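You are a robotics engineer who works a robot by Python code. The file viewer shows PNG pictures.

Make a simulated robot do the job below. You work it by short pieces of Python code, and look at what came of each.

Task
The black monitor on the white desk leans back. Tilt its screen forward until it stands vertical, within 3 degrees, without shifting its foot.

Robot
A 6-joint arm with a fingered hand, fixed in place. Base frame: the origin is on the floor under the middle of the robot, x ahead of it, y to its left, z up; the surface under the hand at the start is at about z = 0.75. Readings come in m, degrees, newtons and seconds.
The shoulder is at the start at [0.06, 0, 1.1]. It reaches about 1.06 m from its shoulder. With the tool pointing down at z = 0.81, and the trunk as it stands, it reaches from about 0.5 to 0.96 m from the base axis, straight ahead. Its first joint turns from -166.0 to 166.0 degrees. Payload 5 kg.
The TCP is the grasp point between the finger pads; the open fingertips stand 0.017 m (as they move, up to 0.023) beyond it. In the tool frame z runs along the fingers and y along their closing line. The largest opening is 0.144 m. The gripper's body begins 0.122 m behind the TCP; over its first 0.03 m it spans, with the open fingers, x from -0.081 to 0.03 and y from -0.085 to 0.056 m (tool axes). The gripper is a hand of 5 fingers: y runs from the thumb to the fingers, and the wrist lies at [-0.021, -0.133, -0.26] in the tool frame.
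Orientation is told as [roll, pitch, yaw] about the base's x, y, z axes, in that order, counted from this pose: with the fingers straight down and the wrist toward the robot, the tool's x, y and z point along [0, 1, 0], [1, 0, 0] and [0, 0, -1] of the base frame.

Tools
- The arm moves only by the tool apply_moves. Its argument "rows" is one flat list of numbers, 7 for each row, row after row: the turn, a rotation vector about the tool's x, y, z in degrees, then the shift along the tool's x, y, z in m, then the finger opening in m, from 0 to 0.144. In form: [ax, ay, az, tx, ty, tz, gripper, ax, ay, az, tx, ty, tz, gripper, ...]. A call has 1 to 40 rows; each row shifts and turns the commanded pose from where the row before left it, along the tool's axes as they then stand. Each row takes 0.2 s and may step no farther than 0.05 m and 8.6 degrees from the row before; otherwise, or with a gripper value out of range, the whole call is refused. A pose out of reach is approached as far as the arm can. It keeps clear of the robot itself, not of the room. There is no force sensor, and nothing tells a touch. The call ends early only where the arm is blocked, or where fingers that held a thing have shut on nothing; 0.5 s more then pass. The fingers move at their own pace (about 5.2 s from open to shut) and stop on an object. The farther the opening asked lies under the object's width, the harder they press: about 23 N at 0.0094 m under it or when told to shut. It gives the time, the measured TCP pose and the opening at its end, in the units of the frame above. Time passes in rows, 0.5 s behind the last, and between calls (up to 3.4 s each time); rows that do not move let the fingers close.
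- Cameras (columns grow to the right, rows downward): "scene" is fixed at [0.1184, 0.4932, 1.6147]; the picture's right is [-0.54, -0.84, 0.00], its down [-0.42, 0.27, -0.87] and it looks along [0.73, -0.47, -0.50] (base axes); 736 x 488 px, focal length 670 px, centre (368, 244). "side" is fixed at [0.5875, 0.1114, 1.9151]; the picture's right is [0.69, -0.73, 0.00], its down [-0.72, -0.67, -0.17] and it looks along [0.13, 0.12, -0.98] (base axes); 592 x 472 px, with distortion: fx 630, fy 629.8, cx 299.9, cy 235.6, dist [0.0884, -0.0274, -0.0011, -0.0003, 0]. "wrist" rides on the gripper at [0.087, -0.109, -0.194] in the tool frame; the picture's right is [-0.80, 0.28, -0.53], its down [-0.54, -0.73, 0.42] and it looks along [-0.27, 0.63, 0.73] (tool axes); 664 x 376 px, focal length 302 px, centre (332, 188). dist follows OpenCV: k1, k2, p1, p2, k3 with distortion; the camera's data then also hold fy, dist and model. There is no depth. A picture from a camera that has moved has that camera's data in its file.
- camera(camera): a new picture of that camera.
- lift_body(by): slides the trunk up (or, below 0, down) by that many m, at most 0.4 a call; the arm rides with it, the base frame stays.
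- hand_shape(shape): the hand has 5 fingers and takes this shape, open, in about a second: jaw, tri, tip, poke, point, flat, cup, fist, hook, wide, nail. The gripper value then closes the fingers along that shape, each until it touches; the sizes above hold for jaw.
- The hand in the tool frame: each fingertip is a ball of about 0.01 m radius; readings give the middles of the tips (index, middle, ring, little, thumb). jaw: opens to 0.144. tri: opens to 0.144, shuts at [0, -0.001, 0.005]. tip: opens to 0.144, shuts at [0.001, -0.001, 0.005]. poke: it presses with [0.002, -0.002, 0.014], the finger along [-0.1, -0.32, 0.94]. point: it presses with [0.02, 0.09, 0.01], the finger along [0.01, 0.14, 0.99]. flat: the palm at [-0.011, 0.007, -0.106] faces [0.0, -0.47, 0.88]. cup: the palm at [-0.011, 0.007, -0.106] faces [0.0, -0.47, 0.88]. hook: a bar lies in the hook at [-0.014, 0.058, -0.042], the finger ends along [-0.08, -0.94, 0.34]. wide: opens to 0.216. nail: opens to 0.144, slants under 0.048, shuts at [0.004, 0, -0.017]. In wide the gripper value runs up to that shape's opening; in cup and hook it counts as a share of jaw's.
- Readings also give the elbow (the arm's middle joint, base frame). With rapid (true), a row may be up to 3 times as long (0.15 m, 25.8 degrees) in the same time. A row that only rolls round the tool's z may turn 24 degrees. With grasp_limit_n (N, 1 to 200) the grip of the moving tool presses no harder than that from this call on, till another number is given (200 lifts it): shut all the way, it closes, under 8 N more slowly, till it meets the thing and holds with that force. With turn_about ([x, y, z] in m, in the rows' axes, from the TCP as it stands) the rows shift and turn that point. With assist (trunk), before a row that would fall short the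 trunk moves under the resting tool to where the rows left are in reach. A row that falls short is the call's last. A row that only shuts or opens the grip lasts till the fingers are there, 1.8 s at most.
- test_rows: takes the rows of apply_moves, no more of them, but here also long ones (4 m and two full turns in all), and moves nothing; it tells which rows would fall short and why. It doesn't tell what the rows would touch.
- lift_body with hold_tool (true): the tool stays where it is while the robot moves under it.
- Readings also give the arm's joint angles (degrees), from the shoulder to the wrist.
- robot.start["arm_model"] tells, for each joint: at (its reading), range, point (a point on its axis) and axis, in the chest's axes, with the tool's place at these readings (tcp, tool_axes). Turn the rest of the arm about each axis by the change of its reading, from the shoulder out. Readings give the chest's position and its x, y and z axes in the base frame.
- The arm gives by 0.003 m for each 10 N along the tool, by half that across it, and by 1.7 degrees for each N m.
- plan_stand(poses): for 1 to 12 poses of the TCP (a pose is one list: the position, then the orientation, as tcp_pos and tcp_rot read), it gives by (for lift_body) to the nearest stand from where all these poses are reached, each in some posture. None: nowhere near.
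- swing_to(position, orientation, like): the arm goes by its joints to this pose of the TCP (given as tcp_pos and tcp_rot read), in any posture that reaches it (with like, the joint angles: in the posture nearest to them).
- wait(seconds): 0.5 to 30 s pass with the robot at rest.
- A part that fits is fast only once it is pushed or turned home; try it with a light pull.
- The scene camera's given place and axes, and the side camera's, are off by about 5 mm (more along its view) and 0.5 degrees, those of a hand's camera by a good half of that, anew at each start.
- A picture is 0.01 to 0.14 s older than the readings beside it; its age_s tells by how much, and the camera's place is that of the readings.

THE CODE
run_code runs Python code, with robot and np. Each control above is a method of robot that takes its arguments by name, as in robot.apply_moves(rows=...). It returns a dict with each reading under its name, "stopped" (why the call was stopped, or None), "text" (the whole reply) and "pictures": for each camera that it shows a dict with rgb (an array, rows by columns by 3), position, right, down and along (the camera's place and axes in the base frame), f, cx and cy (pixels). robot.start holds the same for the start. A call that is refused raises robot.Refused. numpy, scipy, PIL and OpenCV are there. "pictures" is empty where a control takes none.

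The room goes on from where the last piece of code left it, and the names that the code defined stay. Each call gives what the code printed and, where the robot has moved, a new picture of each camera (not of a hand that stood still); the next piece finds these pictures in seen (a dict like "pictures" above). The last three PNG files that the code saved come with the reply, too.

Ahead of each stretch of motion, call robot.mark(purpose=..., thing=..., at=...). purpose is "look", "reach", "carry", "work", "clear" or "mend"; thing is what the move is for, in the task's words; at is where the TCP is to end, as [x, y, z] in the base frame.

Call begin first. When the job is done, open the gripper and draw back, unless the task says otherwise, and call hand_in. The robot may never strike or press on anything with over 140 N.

Request:
begin()

```text
The code runs in /workdir/runs/start0.
clock: 0.0
tcp_pos: [0.4848, 0.1913, 1.3631]
tcp_rot: [0.0, 0.0, 0.0]
width: 0.1436
shape: jaw
fingertips: [[0.0086, 0.0812, 0.005], [-0.0153, 0.0818, 0.006], [-0.0394, 0.0836, 0.0002], [-0.0608, 0.0791, -0.0259], [0.0006, -0.0833, 0.0034]]
joint angles: [-29.9, -12.5, 0.0, 83.7, -45.0, 91.1, 2.0]
elbow: [0.0282, -0.0192, 1.4539]
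trunk travel left (down, up): [-0.509, 0.081]
chest position: [0.001, 0.0007, 1.1006]
chest axes: [[1.0, -0.0002, -0.0003], [0.0002, 1.0, -0.0008], [0.0003, 0.0008, 1.0]]
at 0 s; pictures: scene, wrist, side
```

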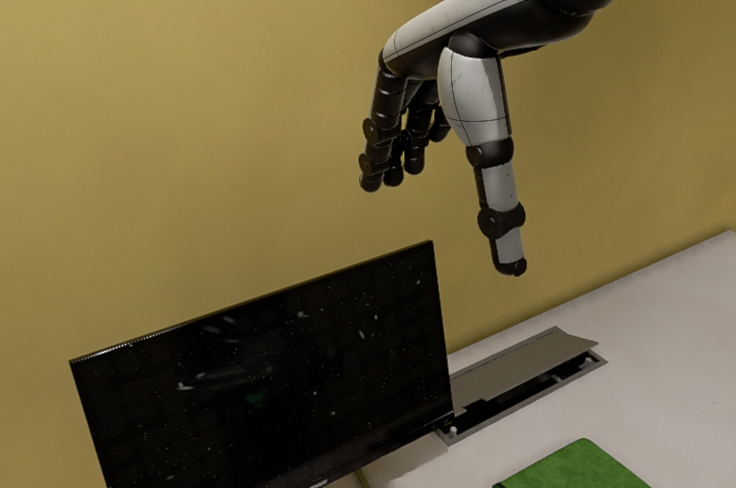

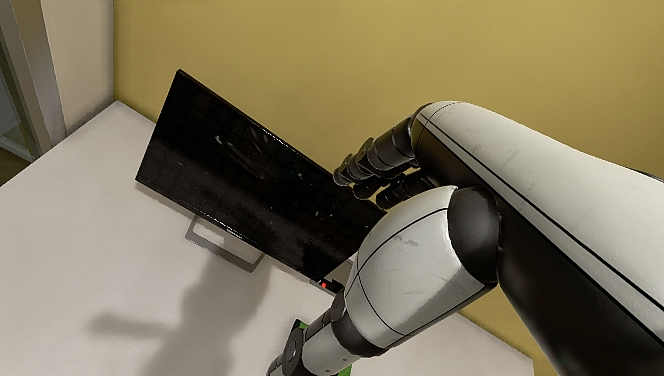

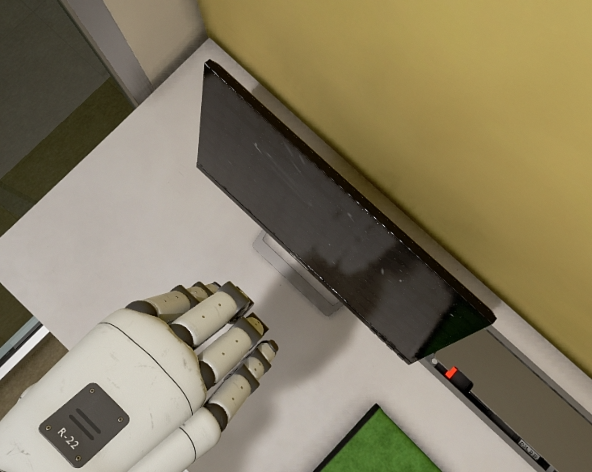

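```python
from PIL import Image
import cv2
S=robot.start
print(S.keys())
for k,p in S['pictures'].items():
    print(k,{a:(b if a!='rgb' else b.shape) for a,b in p.items()})
    im=Image.fromarray(p['rgb']); im.save(f'{k}0.png')
print(S['arm_model'])
def big(p,name,box=None,s=3,gamma=1.0):
    a=p['rgb'].astype(float)/255
    a=(a**gamma*255).astype(np.uint8)
    im=Image.fromarray(a)
    if box: im=im.crop(box)
    im=im.resize((im.width*s,im.height*s),Image.BICUBIC); im.save(name)
P0=S['pictures']
big(P0['scene'],'a.png',None,2,0.6);big(P0['wrist'],'b.png',(100,40,400,340),4,0.6);big(P0['side'],'c.png',(170,30,520,390),4,0.6)
```

```text
dict_keys(['stopped', 'text', 'clock', 'tcp_pos', 'tcp_rot', 'width', 'shape', 'fingertips', 'joint angles', 'elbow', 'trunk travel left (down, up)', 'chest position', 'chest axes', 'pictures', 'arm_model'])
scene {'position': array([0.1184, 0.4932, 1.6147]), 'right': array([-0.5385, -0.8426,  0.    ]), 'down': array([-0.4225,  0.27  , -0.8652]), 'along': array([ 0.729 , -0.4659, -0.5014]), 'f': 670.4, 'cx': 368.0, 'cy': 244.0, 'age_s': 0.075, 'rgb': (488, 736, 3)}
wrist {'position': array([0.3766, 0.2774, 1.5564]), 'right': array([ 0.2844, -0.7965,  0.5336]), 'down': array([-0.7264, -0.5423, -0.4222]), 'along': array([ 0.6257, -0.2675, -0.7328]), 'f': 301.6, 'cx': 332.0, 'cy': 188.0, 'age_s': 0.039, 'rgb': (376, 664, 3)}
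side {'position': array([0.5875, 0.1114, 1.9151]), 'right': array([ 0.6851, -0.7285,  0.    ]), 'down': array([-0.7174, -0.6747, -0.1734]), 'along': array([ 0.1263,  0.1188, -0.9848]), 'f': 630.0, 'cx': 299.9, 'cy': 235.6, 'fy': 629.8, 'dist': array([ 0.0884, -0.0274, -0.0011, -0.0003,  0.    ]), 'model': 'radial', 'age_s': 0.105, 'rgb': (472, 592, 3)}
{'at': [-29.9, -12.53, 0.0, 83.66, -45.02, 91.13, 2.02], 'range': [[-164.0, 164.0], [-84.0, 118.0], [0.0, 0.0], [2.0, 147.0], [-164.0, 164.0], [-164.0, 164.0], [-172.0, 172.0]], 'point': [[0.0597, -0.0007, -0.1714], [0.0596, -0.0008, 0.0003], [0.0396, -0.0124, 0.1038], [0.0261, -0.0203, 0.354], [0.1228, 0.0352, 0.4336], [0.3516, 0.1668, 0.524], [0.3938, 0.1668, 0.4681]], 'axis': [[0.0003, 0.0008, -1.0], [-0.4986, 0.8669, 0.0005], [0.0, 0.0, 0.0], [-0.4986, 0.8669, 0.0005], [0.8202, 0.4715, 0.324], [0.2769, 0.8656, -0.4171], [0.6021, 0.0005, -0.7984]], 'slides': [False, False, False, False, False, False, False], 'tcp': [0.485, 0.1883, 0.2638], 'tool_axes': [[0.0002, 1.0, 0.0007], [1.0, -0.0002, 0.0003], [0.0003, 0.0007, -1.0]]}
at 0 s; pictures: a.png, b.png, c.png
```

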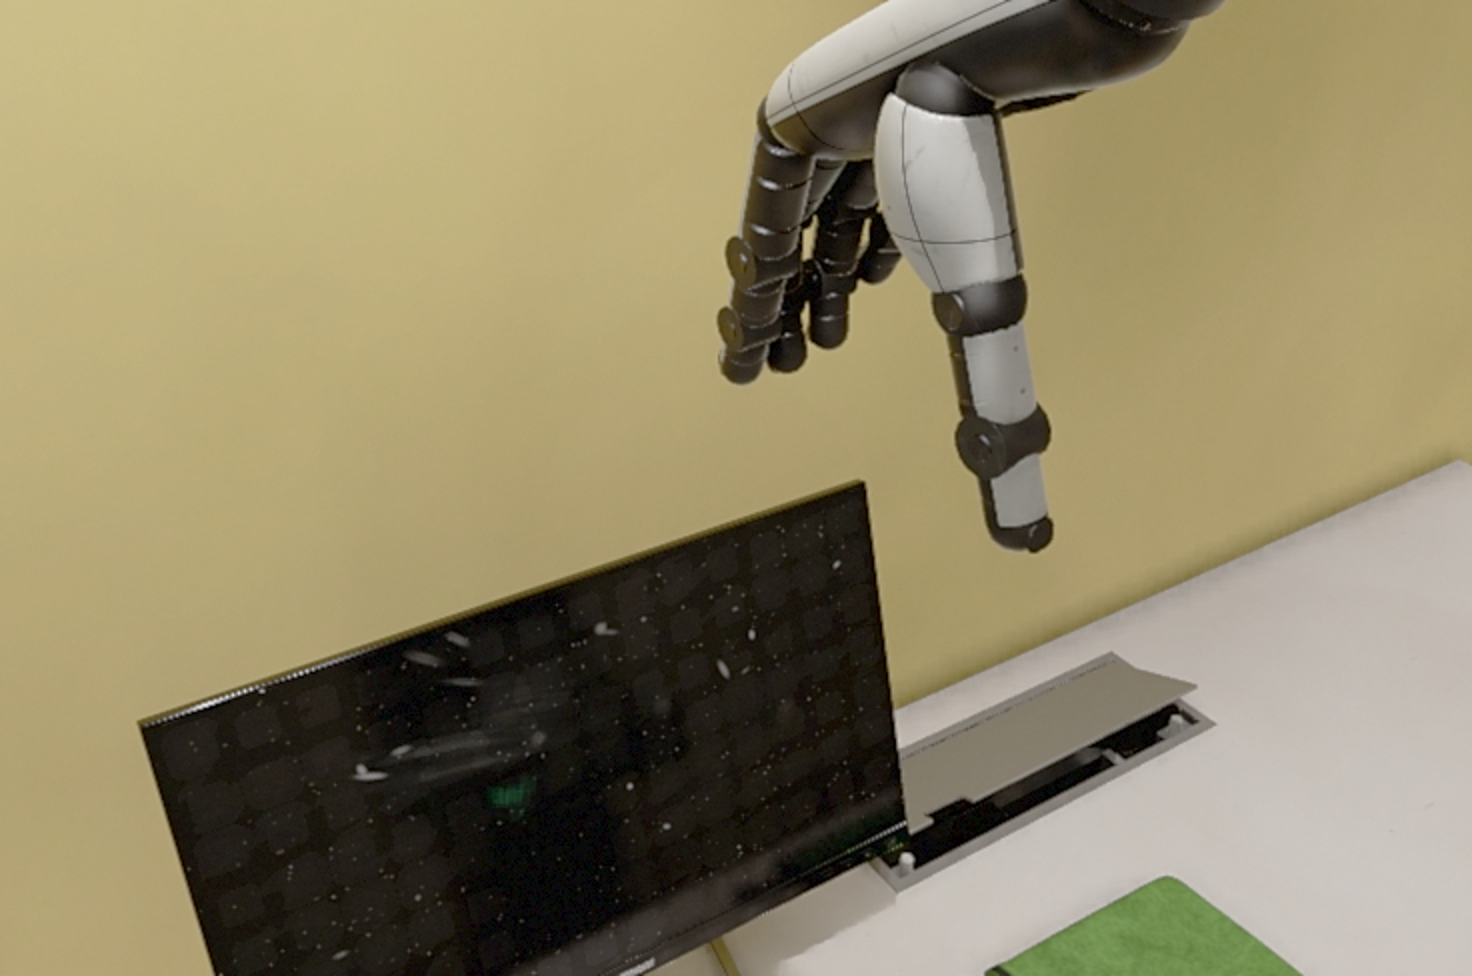

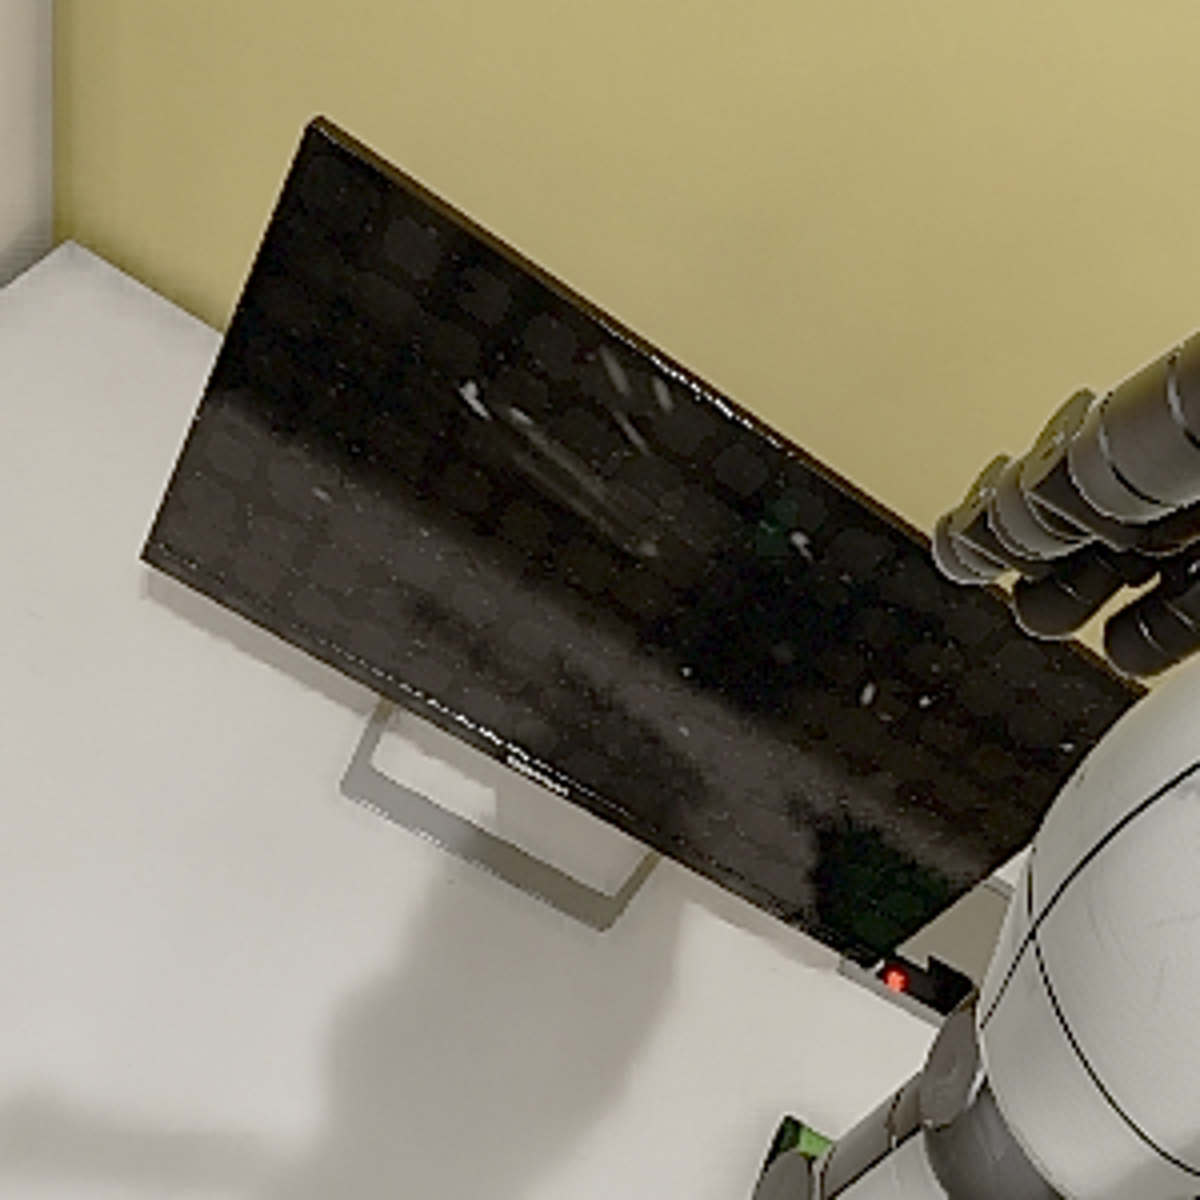

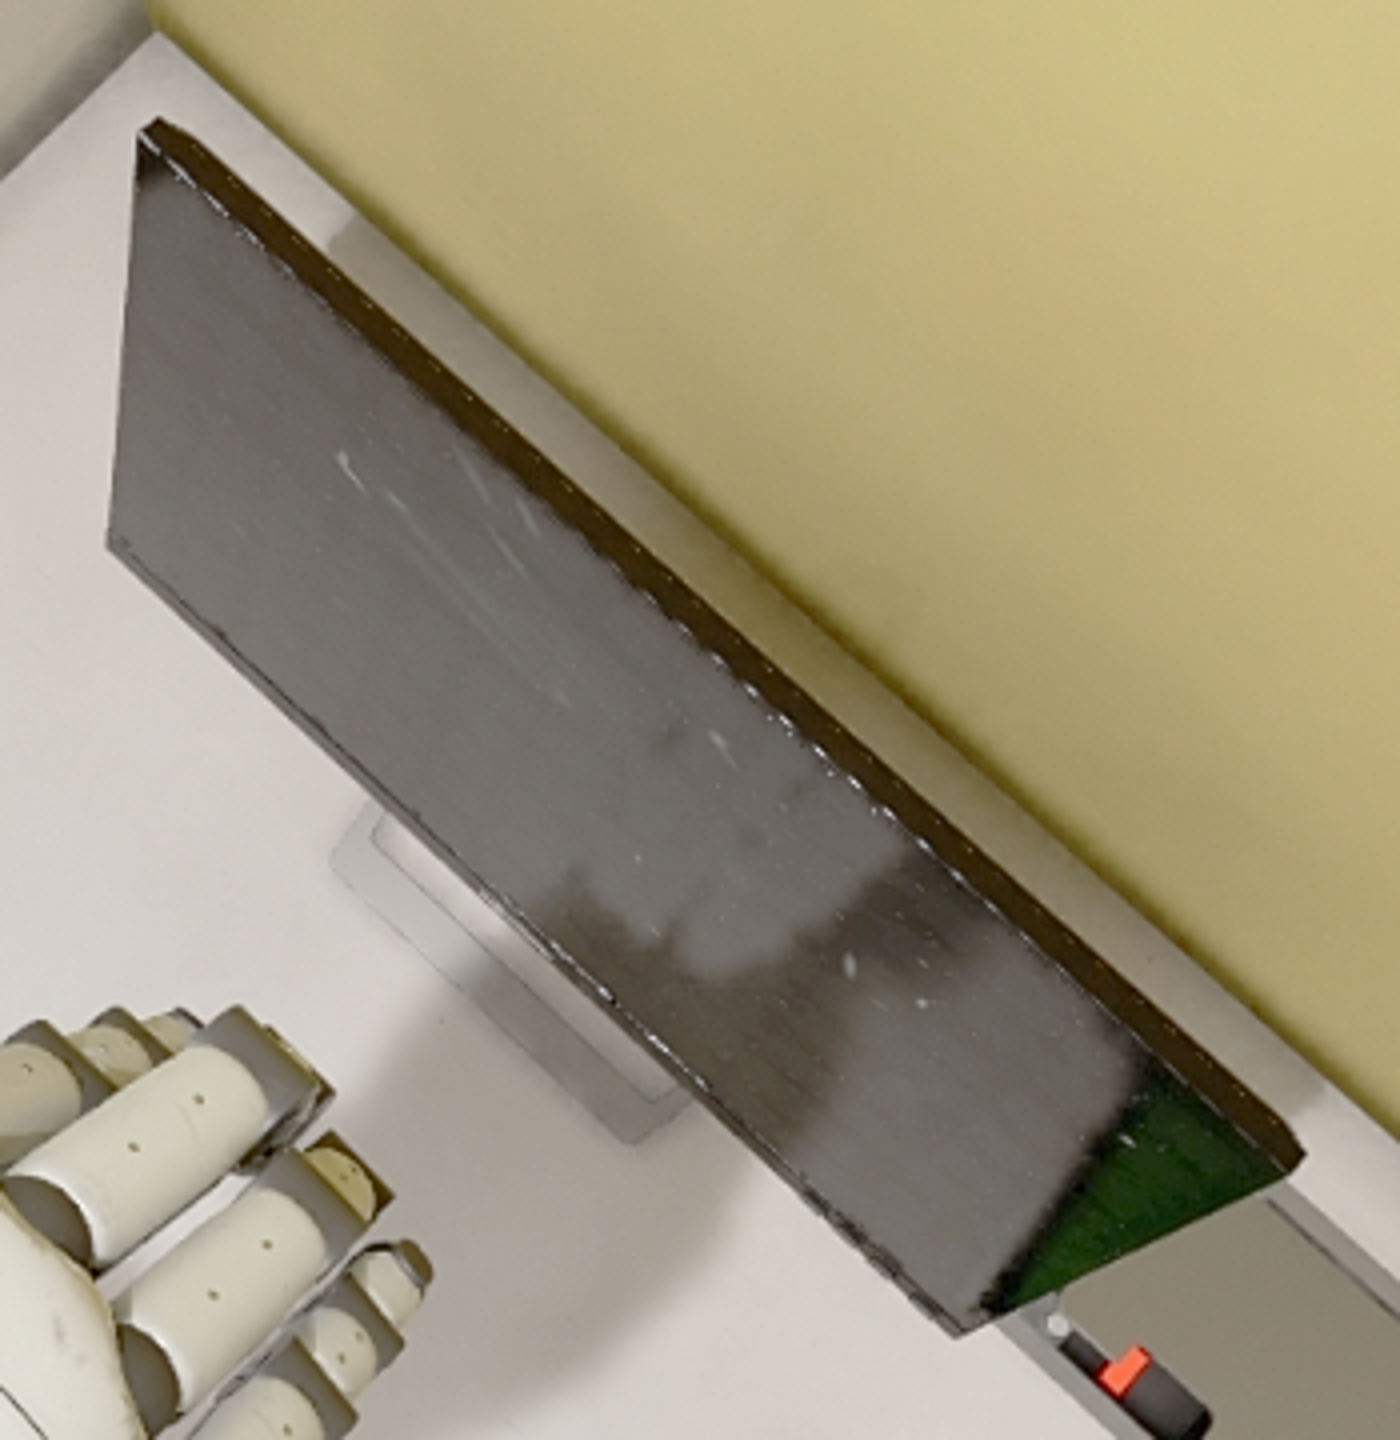

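```python
def ray(p,uv):
    u,v=uv
    if 'dist' in p:
        K=np.array([[p['f'],0,p['cx']],[0,p['fy'],p['cy']],[0,0,1]])
        x,y=cv2.undistortPoints(np.array([[[u,v]]],float),K,np.array(p['dist']))[0,0]
    else: x,y=(u-p['cx'])/p['f'],(v-p['cy'])/p['f']
    d=x*p['right']+y*p['down']+p['along']; return np.array(p['position']),d/np.linalg.norm(d)
def proj(p,X):
    d=np.array(X)-p['position']; x,y=d@p['right']/(d@p['along']),d@p['down']/(d@p['along'])
    if 'dist' in p:
        k1,k2,p1,p2,k3=p['dist']; r2=x*x+y*y; f=1+k1*r2+k2*r2*r2+k3*r2**3
        x,y=x*f+2*p1*x*y+p2*(r2+2*x*x), y*f+p1*(r2+2*y*y)+2*p2*x*y
    return np.array([p['cx']+p['f']*x,p['cy']+p.get('fy',p['f'])*y])
def tri(obs):
    A=np.zeros((3,3));b=np.zeros(3)
    for p,uv in obs:
        o,d=ray(p,uv);M=np.eye(3)-np.outer(d,d);A+=M;b+=M@o
    X=np.linalg.solve(A,b); return X,[np.round(proj(p,X)-uv,1) for p,uv in obs]
def onz(p,uv,z):
    o,d=ray(p,uv); return o+d*(z-o[2])/d[2]
sc=lambda u,v:(P0['scene'],(u/2,v/2))
wr=lambda u,v:(P0['wrist'],(100+u/4,40+v/4))
sd=lambda u,v:(P0['side'],(170+u/4,30+v/4))
obs=dict(TL=[sc(139,726),wr(308,125),sd(138,133)],TR=[sc(864,486),sd(1291,1173)],BL=[wr(141,557),sd(107,546)],BR=[sc(911,847),sd(957,1338),wr(873,970)],
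 m1=[sc(361,770),wr(468,391),sd(343,458)],m2=[sc(600,628),wr(798,539),sd(715,737)],m3=[sc(723,668),wr(868,693),sd(850,965)],m4=[sc(752,634),wr(925,702),sd(922,1003)],m5=[sc(836,565),wr(1067,747),sd(1127,1141)],m6=[sc(630,786),wr(687,672),sd(638,858)],
 footL=[wr(340,790),sd(326,868)],footR=[wr(605,932),sd(634,1148)],desk=[wr(71,240),sd(157,32)], pin=[sc(906,858),sd(1058,1324)])
X={}
for k,o in obs.items():
    X[k],e=tri(o);print(k,X[k].round(4),e)
pts=np.array([X[k] for k in ['TL','TR','BL','BR','m1','m2','m3','m4','m5','m6']])
c=pts.mean(0);U,s,Vt=np.linalg.svd(pts-c);n=Vt[2];print(c,n,np.degrees(np.arcsin(n[2])),(pts-c)@n)
for uv in [(157,32),(700,520),(1400,1145)]: print('desk back',onz(*sd(*uv),0.75))
for uv in [(898,710),(1458,460)]: print('desk back',onz(*sc(*uv),0.75))
for uv in [(158,117),(1306,1153),(190,135),(1285,1120)]: print('top back',onz(*sd(*uv),X['TL'][2]-.004))
```

```text
TL [0.7701 0.4585 1.129 ] [array([5. , 4.6]), array([ 1.3, -3.4]), array([-1.5, -1.2])]
TR [ 0.7722 -0.038   1.1311] [array([2.2, 0.1]), array([-0.5, -2.6])]
BL [0.692  0.4614 0.8263] [array([-0.3, -0.4]), array([0.3, 0.5])]
BR [ 0.6901 -0.0409  0.8422] [array([3. , 0.4]), array([-0.2,  0.7]), array([-0.7, -2.1])]
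m1 [0.7487 0.351  1.0621] [array([4.1, 3.9]), array([ 1.5, -2.9]), array([-1.5, -0.8])]
m2 [0.7574 0.1841 1.0967] [array([3.5, 3. ]), array([ 1. , -2.8]), array([-1. , -0.5])]
m3 [0.7413 0.1001 1.0401] [array([3.5, 2.6]), array([ 0.9, -2.6]), array([-1.1, -0.5])]
m4 [0.7455 0.0736 1.056 ] [array([3.4, 2.6]), array([ 0.9, -2.6]), array([-1.1, -0.4])]
m5 [ 0.7529 -0.0033  1.0823] [array([3.5, 2.4]), array([ 0.8, -2.5]), array([-1.1, -0.7])]
m6 [0.7265 0.1835 0.9849] [array([3.6, 2.7]), array([ 0.8, -2.7]), array([-1. , -0.3])]
footL [0.6589 0.3029 0.7431] [array([-0.3, -0.5]), array([0.2, 0.7])]
footR [0.6621 0.1082 0.7363] [array([-0.3, -0.7]), array([0.2, 1.1])]
desk [0.9069 0.6591 0.732 ] [array([-0.3, -0.3]), array([0.3, 0.4])]
pin [ 0.735  -0.0758  0.7733] [array([2. , 0.1]), array([-0.3, -1.9])]
[0.73967362 0.17300893 1.02507082] [-0.96691244  0.00618972  0.25503337] 14.775562471446547 [-1.18851824e-03 -5.72875571e-03 -2.85131424e-03 -2.18521688e-05
  1.85837886e-03  1.24475506e-03  1.79121327e-03  1.63208939e-03
  7.35086093e-04  2.52891769e-03]
desk back [0.90211654 0.65184158 0.75      ]
desk back [0.90316498 0.28974211 0.75      ]
desk back [ 0.9023867  -0.14149793  0.75      ]
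desk back [ 0.91513229 -0.20832264  0.75      ]
desk back [ 0.91961989 -1.16213643  0.75      ]
top back [0.77972952 0.45684055 1.12500668]
top back [ 0.77950015 -0.04101433  1.12500668]
top back [0.78252573 0.44480074 1.12500668]
top back [ 0.78286527 -0.02988257  1.12500668]
at 0 s; pictures: none, as the robot has not moved
```

```python
from scipy.optimize import least_squares
from scipy.spatial.transform import Rotation as Ro
R0=np.array([[0,1,0],[1,0,0],[0,0,-1.]]).T
def toolR(rot): return Ro.from_euler('xyz',rot,degrees=True).as_matrix()@R0
tips=np.array(S['tcp_pos'])+np.array(S['fingertips'])@toolR(S['tcp_rot']).T
for k in P0: print(k,[proj(P0[k],t).round(1) for t in tips])
def overlay(p,name,pts,box,s=6,gamma=.6,rad=None):
    big(p,name,box,s,gamma); im=cv2.imread(name)
    for t in pts:
        uv=(proj(p,t)-box[:2])*s
        r=3 if rad is None else int(rad*p['f']/((t-p['position'])@p['along'])*s)
        cv2.circle(im,(int(uv[0]),int(uv[1])),r,(0,0,255),1)
    cv2.imwrite(name,im)
overlay(P0['scene'],'a.png',tips,(340,100,550,290),6,.6,.01)
overlay(P0['wrist'],'b.png',tips,(240,120,460,376),5,.6,.01)
overlay(P0['side'],'c.png',tips,(150,260,300,400),7,.6,.01)
```

```text
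scene [array([374.9, 191.5]), array([396.8, 186.1]), array([417.5, 173.6]), array([440.6, 143.6]), array([511.3, 271.8])]
wrist [array([342.4, 175.5]), array([361.4, 189.2]), array([384.3, 198.7]), array([419.5, 203.4]), array([282.8, 371.9])]
side [array([210. , 294.9]), array([230. , 313.2]), array([250.7, 330.5]), array([263.2, 351.9]), array([ 75.9, 446.5])]
at 0 s; pictures: a.png, b.png, c.png
```

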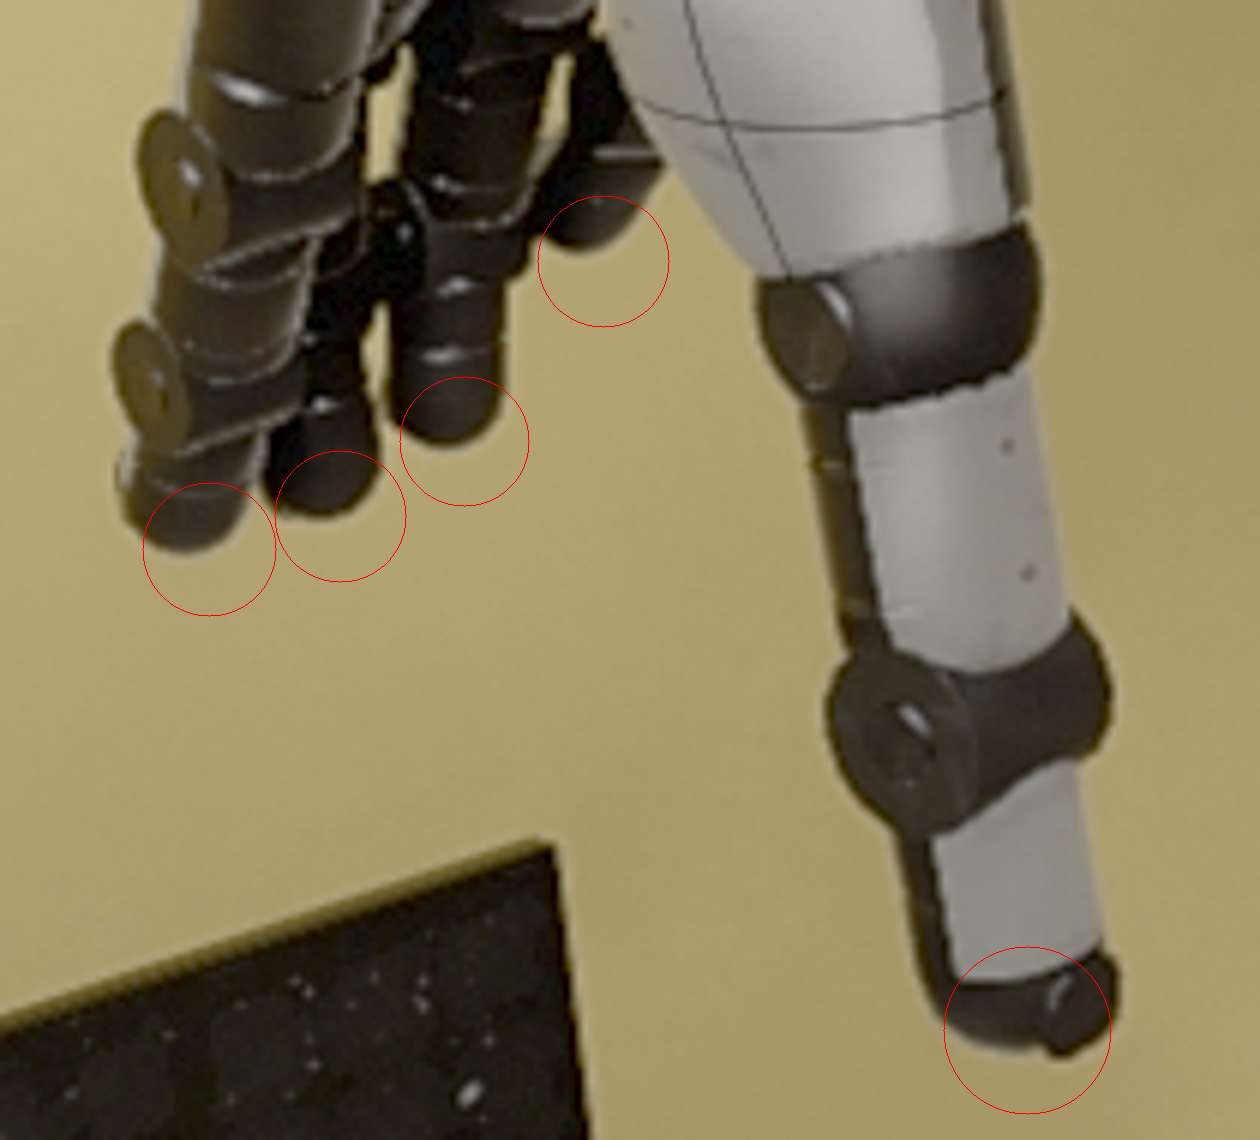

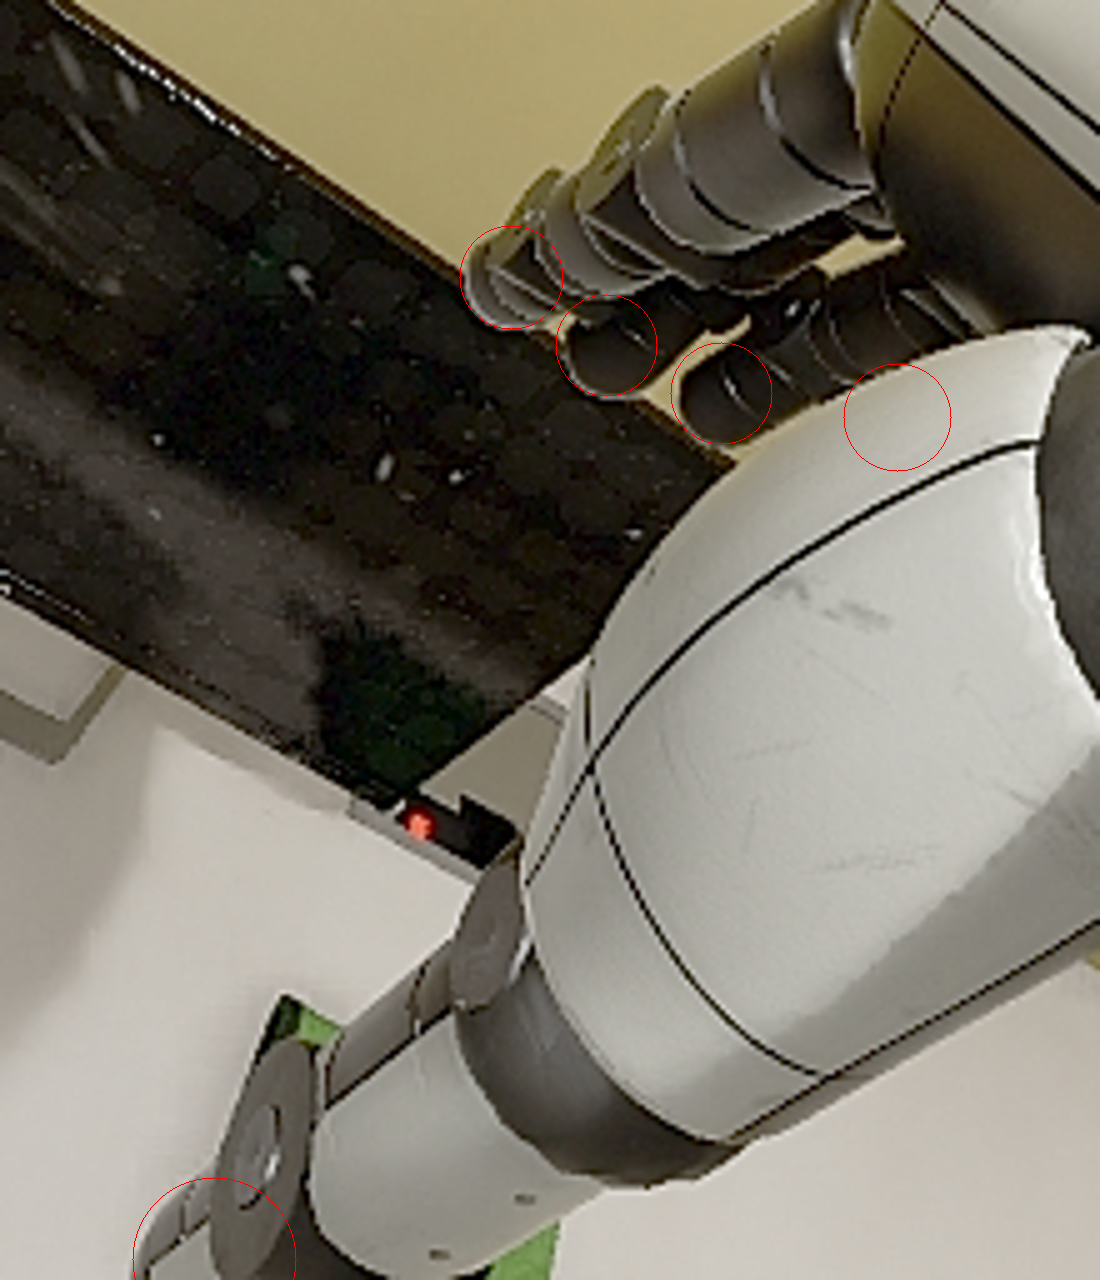

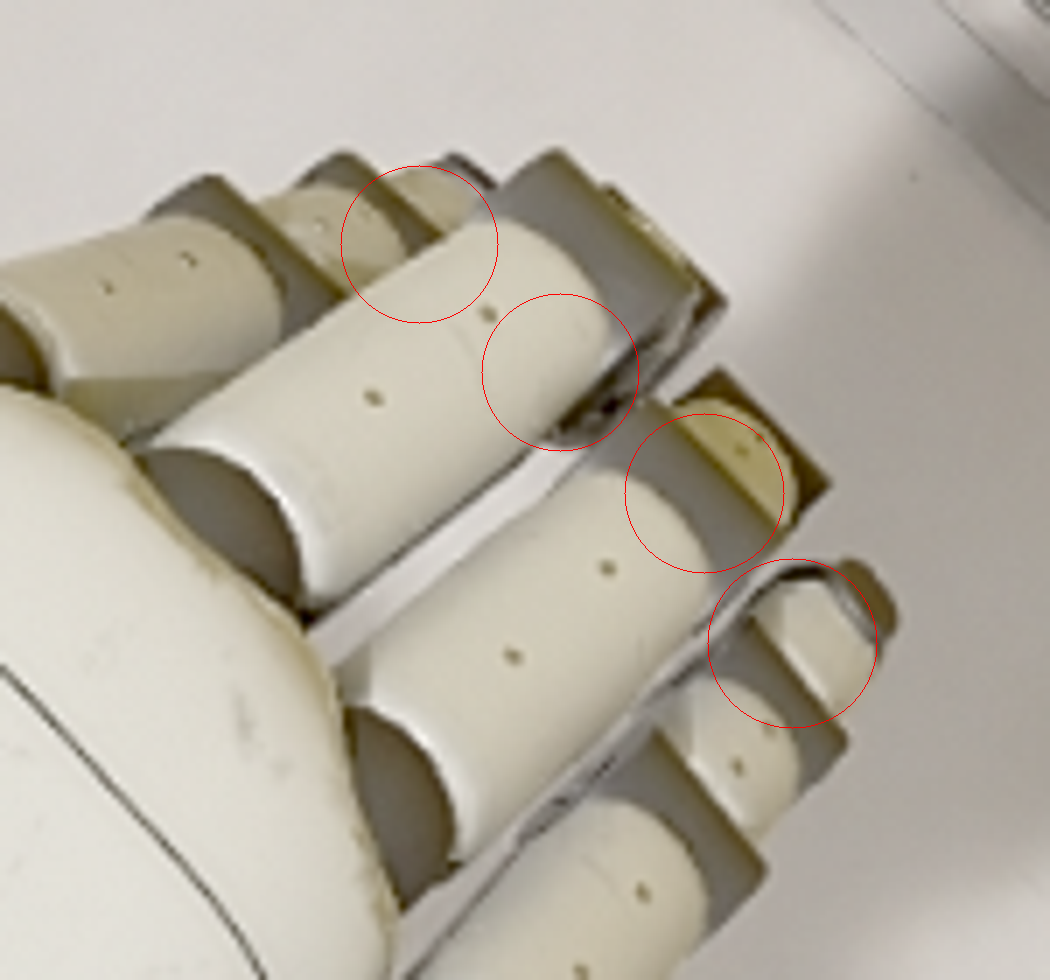

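```python
def adj(p,d,name=None):
    # d: rotvec (camera axes) + shift (camera axes)
    C=np.array([p['right'],p['down'],p['along']]).T
    C2=C@Ro.from_rotvec(d[:3]).as_matrix()
    q=dict(p);q['right'],q['down'],q['along']=C2.T;q['position']=np.array(p['position'])+C@d[3:];return q
names=['scene','wrist','side']
def cname(p): return [k for k in names if P0[k] is p][0]
def scr(m,a,b,c=0):
    # m: top centre xyz, yaw, tilt ; a to the left, b down the face, c behind
    yaw,t=np.radians(m[3:5]); Rz=Ro.from_rotvec([0,0,yaw]).as_matrix()
    return m[:3]+Rz@(a*np.array([0,1,0])+b*np.array([-np.sin(t),0,-np.cos(t)])+c*np.array([np.cos(t),0,-np.sin(t)]))
marks=['m1','m2','m3','m4','m5','m6'];free=['footL','footR','desk','pin']
tipobs=[('scene',0,(340+185/6,100+490/6)),('scene',1,(340+320/6,100+458/6)),('scene',2,(340+445/6,100+387/6)),('scene',4,(340+1015/6,100+970/6)),
 ('wrist',0,(240+513/5,120+279/5)),('wrist',1,(240+611/5,120+349/5)),('wrist',2,(240+727/5,120+397/5)),('side',3,(150+815/7,260+635/7)),('side',0,(150+430/7,260+235/7))]
def res(v):
    cams={k:adj(P0[k],v[6*i:6*i+6]) for i,k in enumerate(names)}
    r=[]
    for i,k in enumerate(names):
        s=.6 if k=='wrist' else 1
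        r+=list(v[6*i:6*i+3]/np.radians(.4*s))+list(v[6*i+3:6*i+6]/(np.array([.004,.004,.007])*s))
    m=v[18:23];W,H=v[23:25]
    Y=dict(TL=scr(m,W/2,0),TR=scr(m,-W/2,0),BL=scr(m,W/2,H),BR=scr(m,-W/2,H))
    for i,k in enumerate(marks): Y[k]=scr(m,*v[25+2*i:27+2*i],v[49])
    for i,k in enumerate(free): Y[k]=v[37+3*i:40+3*i]
    r.append((v[49]-.001)/.001)
    for k,o in obs.items():
        for p,uv in o: r+=list((proj(cams[cname(p)],Y[k])-uv)/(.4 if k in marks else .7))
    for k,i,uv in tipobs: r+=list((proj(cams[k],tips[i])-uv)/2)
    zd=v[50]; r+=[(zd-.75)/.005,(Y['desk'][2]-zd)/.001,(Y['footL'][2]-zd-.003)/.003,(Y['footL'][2]-Y['footR'][2])/.001]
    E=np.array([onz(cams['side'],sd(*uv)[1],zd) for uv in [(157,32),(1400,1145)]]+[onz(cams['scene'],sc(*uv)[1],zd) for uv in [(898,710),(1458,460)]])
    r+=list((E[:,0]-v[51]-v[52]*E[:,1])/.003)
    return np.array(r)
v0=np.r_[np.zeros(18),.771,.21,1.13,0,15,.5,.31,np.ravel([[X[k][1]-.21,(1.13-X[k][2])/.966] for k in marks]),np.ravel([X[k] for k in free]),.001,.75,.905,0]
sol=least_squares(res,v0,x_scale='jac');v=sol.x;cov=np.linalg.inv(sol.jac.T@sol.jac);sg=np.sqrt(np.diag(cov))
np.set_printoptions(suppress=True,precision=4,linewidth=150)
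print(2*sol.cost,len(sol.fun)-len(v));print(sol.fun.round(1))
D={k:v[6*i:6*i+6] for i,k in enumerate(names)}
for k in D: print(k,np.degrees(D[k][:3]),D[k][3:])
print(v[18:25],sg[18:25]);print(v[25:37].reshape(-1,2));print(v[37:49].reshape(-1,3),v[49:])
M0=v[18:23].copy();W,H=v[23:25];MK=v[25:37].reshape(-1,2).copy()
C0={k:adj(P0[k],D[k]) for k in names}
for uv in [(158,117),(1306,1153),(190,135),(1285,1120),(760,652)]: print('top back',onz(C0['side'],sd(*uv)[1],M0[2]-.004))
```

```text
43.344525288345345 64
[-0.2  0.9 -0.6 -0.1  1.9  0.3  0.2 -0.6  0.4  0.2 -0.3  0.5 -0.4 -0.5  0.  -0.1 -0.1  0.2 -3.   0.2  0.2 -0.  -0.3 -0.3 -0.2  1.5 -1.2 -1.4  0.7
 -0.4  0.9  0.1  0.4 -1.2 -1.9 -0.7  1.  -2.1  0.4 -0.1  0.4  1.1 -0.1 -0.4 -0.2 -0.2  0.3 -0.1 -0.3  0.6  0.  -0.   0.3  0.2 -0.1  0.3 -0.3 -0.1
  0.4  0.  -0.3  0.5 -0.1  0.7  0.3  0.1 -0.2  0.2 -0.8 -0.3 -0.1 -0.1 -0.2  0.   0.5 -0.4  0.6  0.4 -0.4  0.7 -0.1 -0.5 -0.1 -0.   0.   0.  -0.
 -0.1 -0.   0.   0.1  0.2  0.1 -0.1  0.2 -0.1 -0.  -0.7 -0.3  0.   0.4 -0.2  0.2 -0.2  0.2 -0.3  0.1  0.5  0.1  0.3  0.   0.   0.1  0.4 -0.7 -0.1
  0.3]
scene [-0.0841  0.3785 -0.2593] [-0.0003  0.0074  0.0024]
wrist [ 0.0529 -0.1495  0.1047] [ 0.0005 -0.0008  0.002 ]
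side [-0.1721 -0.2094  0.0162] [-0.0003 -0.0006  0.0016]
[ 0.7668  0.2095  1.1255 -0.0779 15.9176  0.4974  0.2966] [0.002  0.0014 0.0021 0.2154 0.2878 0.0029 0.0023]
[[ 0.1412  0.0704]
 [-0.0256  0.0355]
 [-0.1097  0.0944]
 [-0.1363  0.0781]
 [-0.2133  0.0509]
 [-0.0261  0.151 ]]
[[ 0.6544  0.3034  0.7548]
 [ 0.6566  0.1119  0.7547]
 [ 0.8958  0.6514  0.7517]
 [ 0.7284 -0.0775  0.7671]] [-0.002   0.7517  0.8975 -0.0047]
top back [0.7766 0.4588 1.1215]
top back [ 0.7765 -0.0399  1.1215]
top back [0.7794 0.4467 1.1215]
top back [ 0.7799 -0.0287  1.1215]
top back [0.7793 0.19   1.1215]
at 0 s; pictures: none, as the robot has not moved
```

```python
cmd=np.array(S['tcp_pos'])
def rows_for(path,grips,start):
    rows=[];p=np.array(start)
    for q,g in zip(path,grips):
        rows+= [0,0,0]+list(R0.T@(q-p))+[float(g)];p=q
    return [float(x) for x in rows]
goal=np.array([0.771,0.217,1.106])
B=[cmd,cmd+np.array([.16,.02,-.04]),goal+np.array([.008,0,.17]),goal]
N=22
ss=[(1-np.cos(np.pi*(i+1)/N))/2 for i in range(N)]
path=[(1-s)**3*B[0]+3*s*(1-s)**2*B[1]+3*s*s*(1-s)*B[2]+s**3*B[3] for s in ss]
grips=[max(.06,.144-.0056*(i+1)) for i in range(N)]
print(np.c_[path,grips])
rows=rows_for(path,grips,cmd)
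print(robot.test_rows(rows=rows+[0,0,0,0,-.05,0,.06,0,0,0,0,-.05,0,.06])['text'])
```

```text
[[0.4872 0.1916 1.3625 0.1384]
 [0.4945 0.1925 1.3607 0.1328]
 [0.5063 0.1939 1.3576 0.1272]
 [0.5224 0.1958 1.3534 0.1216]
 [0.5421 0.198  1.3479 0.116 ]
 [0.5647 0.2004 1.3412 0.1104]
 [0.5896 0.2029 1.333  0.1048]
 [0.6156 0.2054 1.3233 0.0992]
 [0.6418 0.2077 1.3119 0.0936]
 [0.6672 0.2098 1.2986 0.088 ]
 [0.6909 0.2117 1.2833 0.0824]
 [0.712  0.2132 1.266  0.0768]
 [0.73   0.2144 1.247  0.0712]
 [0.7445 0.2153 1.2265 0.0656]
 [0.7554 0.216  1.2051 0.06  ]
 [0.763  0.2164 1.1836 0.06  ]
 [0.7678 0.2167 1.163  0.06  ]
 [0.7703 0.2169 1.1442 0.06  ]
 [0.7712 0.217  1.1283 0.06  ]
 [0.7713 0.217  1.1162 0.06  ]
 [0.7711 0.217  1.1086 0.06  ]
 [0.771  0.217  1.106  0.06  ]]
every row is in reach
fingertips at the last pose, as now bent (base frame): [[0.752, 0.224, 1.102], [0.753, 0.199, 1.101], [0.754, 0.176, 1.107], [0.751, 0.154, 1.133], [0.588, 0.215, 1.104]]
at 0 s; pictures: scene, wrist, side
```

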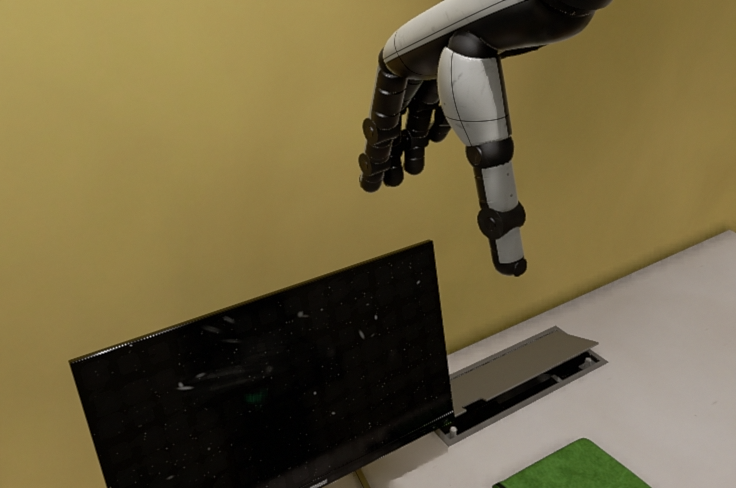

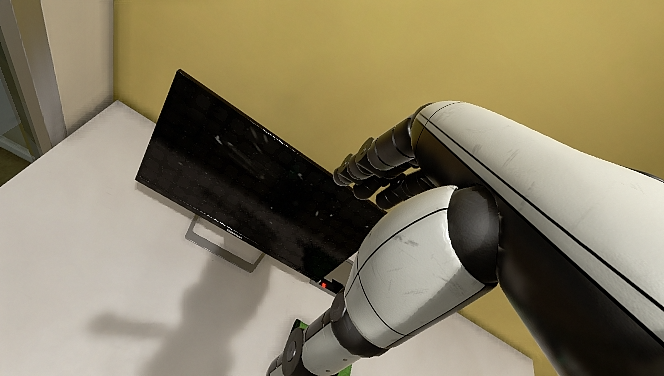

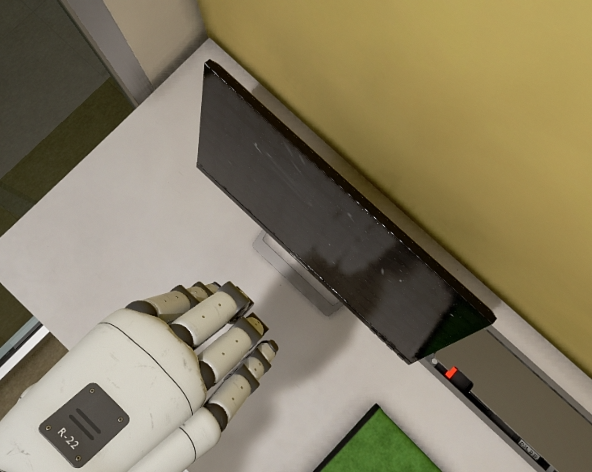

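```python
robot.mark(purpose="reach",thing="top edge of the black monitor's screen",at=[float(x) for x in goal])
r=robot.apply_moves(rows=rows);print(r['text']);cmd=goal.copy()
```

```text
clock: 5.5
tcp_pos: [0.7719, 0.2137, 1.1065]
tcp_rot: [-0.1, 0.1, 0.0]
width: 0.0599
shape: jaw
fingertips: [[0.0079, 0.0399, 0.006], [-0.0163, 0.0397, 0.0064], [-0.0383, 0.041, 0.0002], [-0.0603, 0.0433, -0.0173], [0.0004, -0.0405, 0.004]]
joint angles: [-18.4, 27.2, 0.0, 72.3, -29.6, 53.7, 11.6]
elbow: [0.2493, 0.0605, 1.3962]
joints allow a turn about the tool's z of: [60.0, -80.0]
trunk travel left (down, up): [-0.509, 0.081]
chest position: [0.0021, 0.0004, 1.101]
chest axes: [[1.0, 0.0, -0.0014], [0.0, 1.0, -0.001], [0.0014, 0.001, 1.0]]
at 5 s; pictures: scene, wrist, side
```

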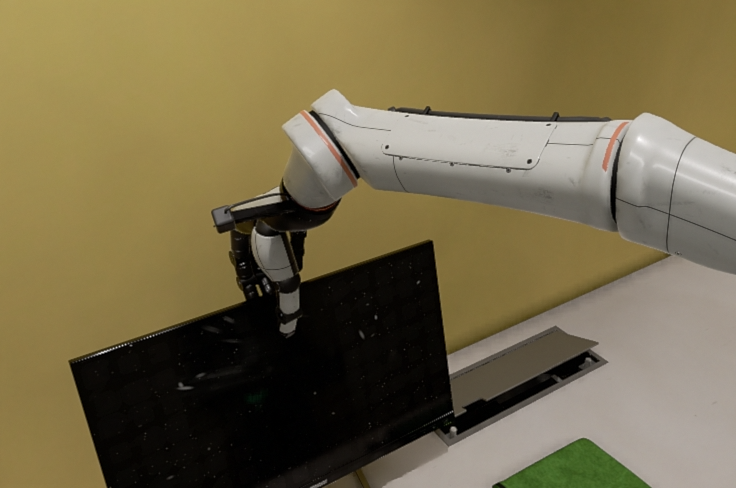

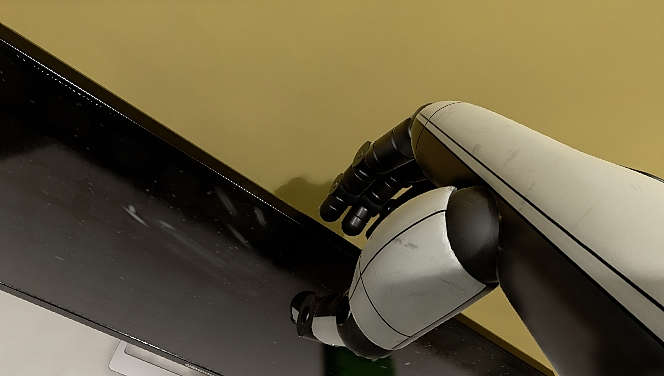

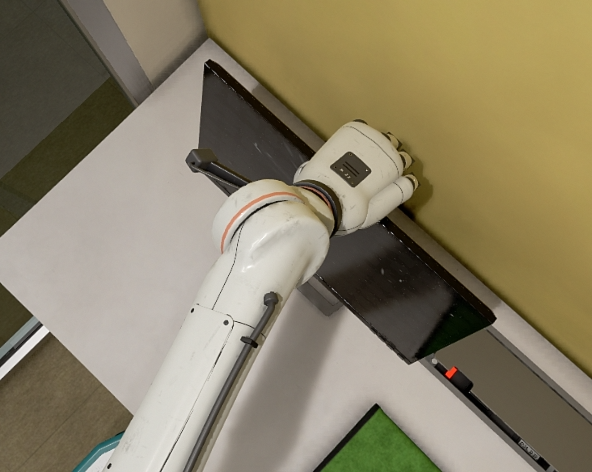

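```python
P1=dict(seen);C1={k:adj(P1[k],D[k]) for k in names}
FOOT=v[37:43].reshape(2,3).copy()
def draw(C,m,k,name,box,s,gamma=.6):
    p=C[k];big(p,name,box,s,gamma);im=cv2.imread(name)
    def line(a,b,col):
        for t in np.linspace(0,1,60):
            Q=a+(b-a)*t
            if (Q-p['position'])@p['along']<.02: continue
            uv=(proj(p,Q)-box[:2])*s;cv2.circle(im,(int(uv[0]),int(uv[1])),1,col,-1)
    cs=[scr(m,W/2,0),scr(m,-W/2,0),scr(m,-W/2,H),scr(m,W/2,H)]
    for i in range(4): line(cs[i],cs[(i+1)%4],(0,0,255))
    line(scr(m,W/2,0,.013),scr(m,-W/2,0,.013),(255,0,0));line(*FOOT,(0,255,0))
    for a,b in MK:
        uv=(proj(p,scr(m,a,b))-box[:2])*s;cv2.circle(im,(int(uv[0]),int(uv[1])),8,(0,255,255),1)
    cv2.imwrite(name,im)
draw(C1,M0,'wrist','a.png',(0,0,480,376),3)
draw(C1,M0,'scene','b.png',(180,180,380,380),5)
```

```text
at 5 s; pictures: a.png, b.png
```

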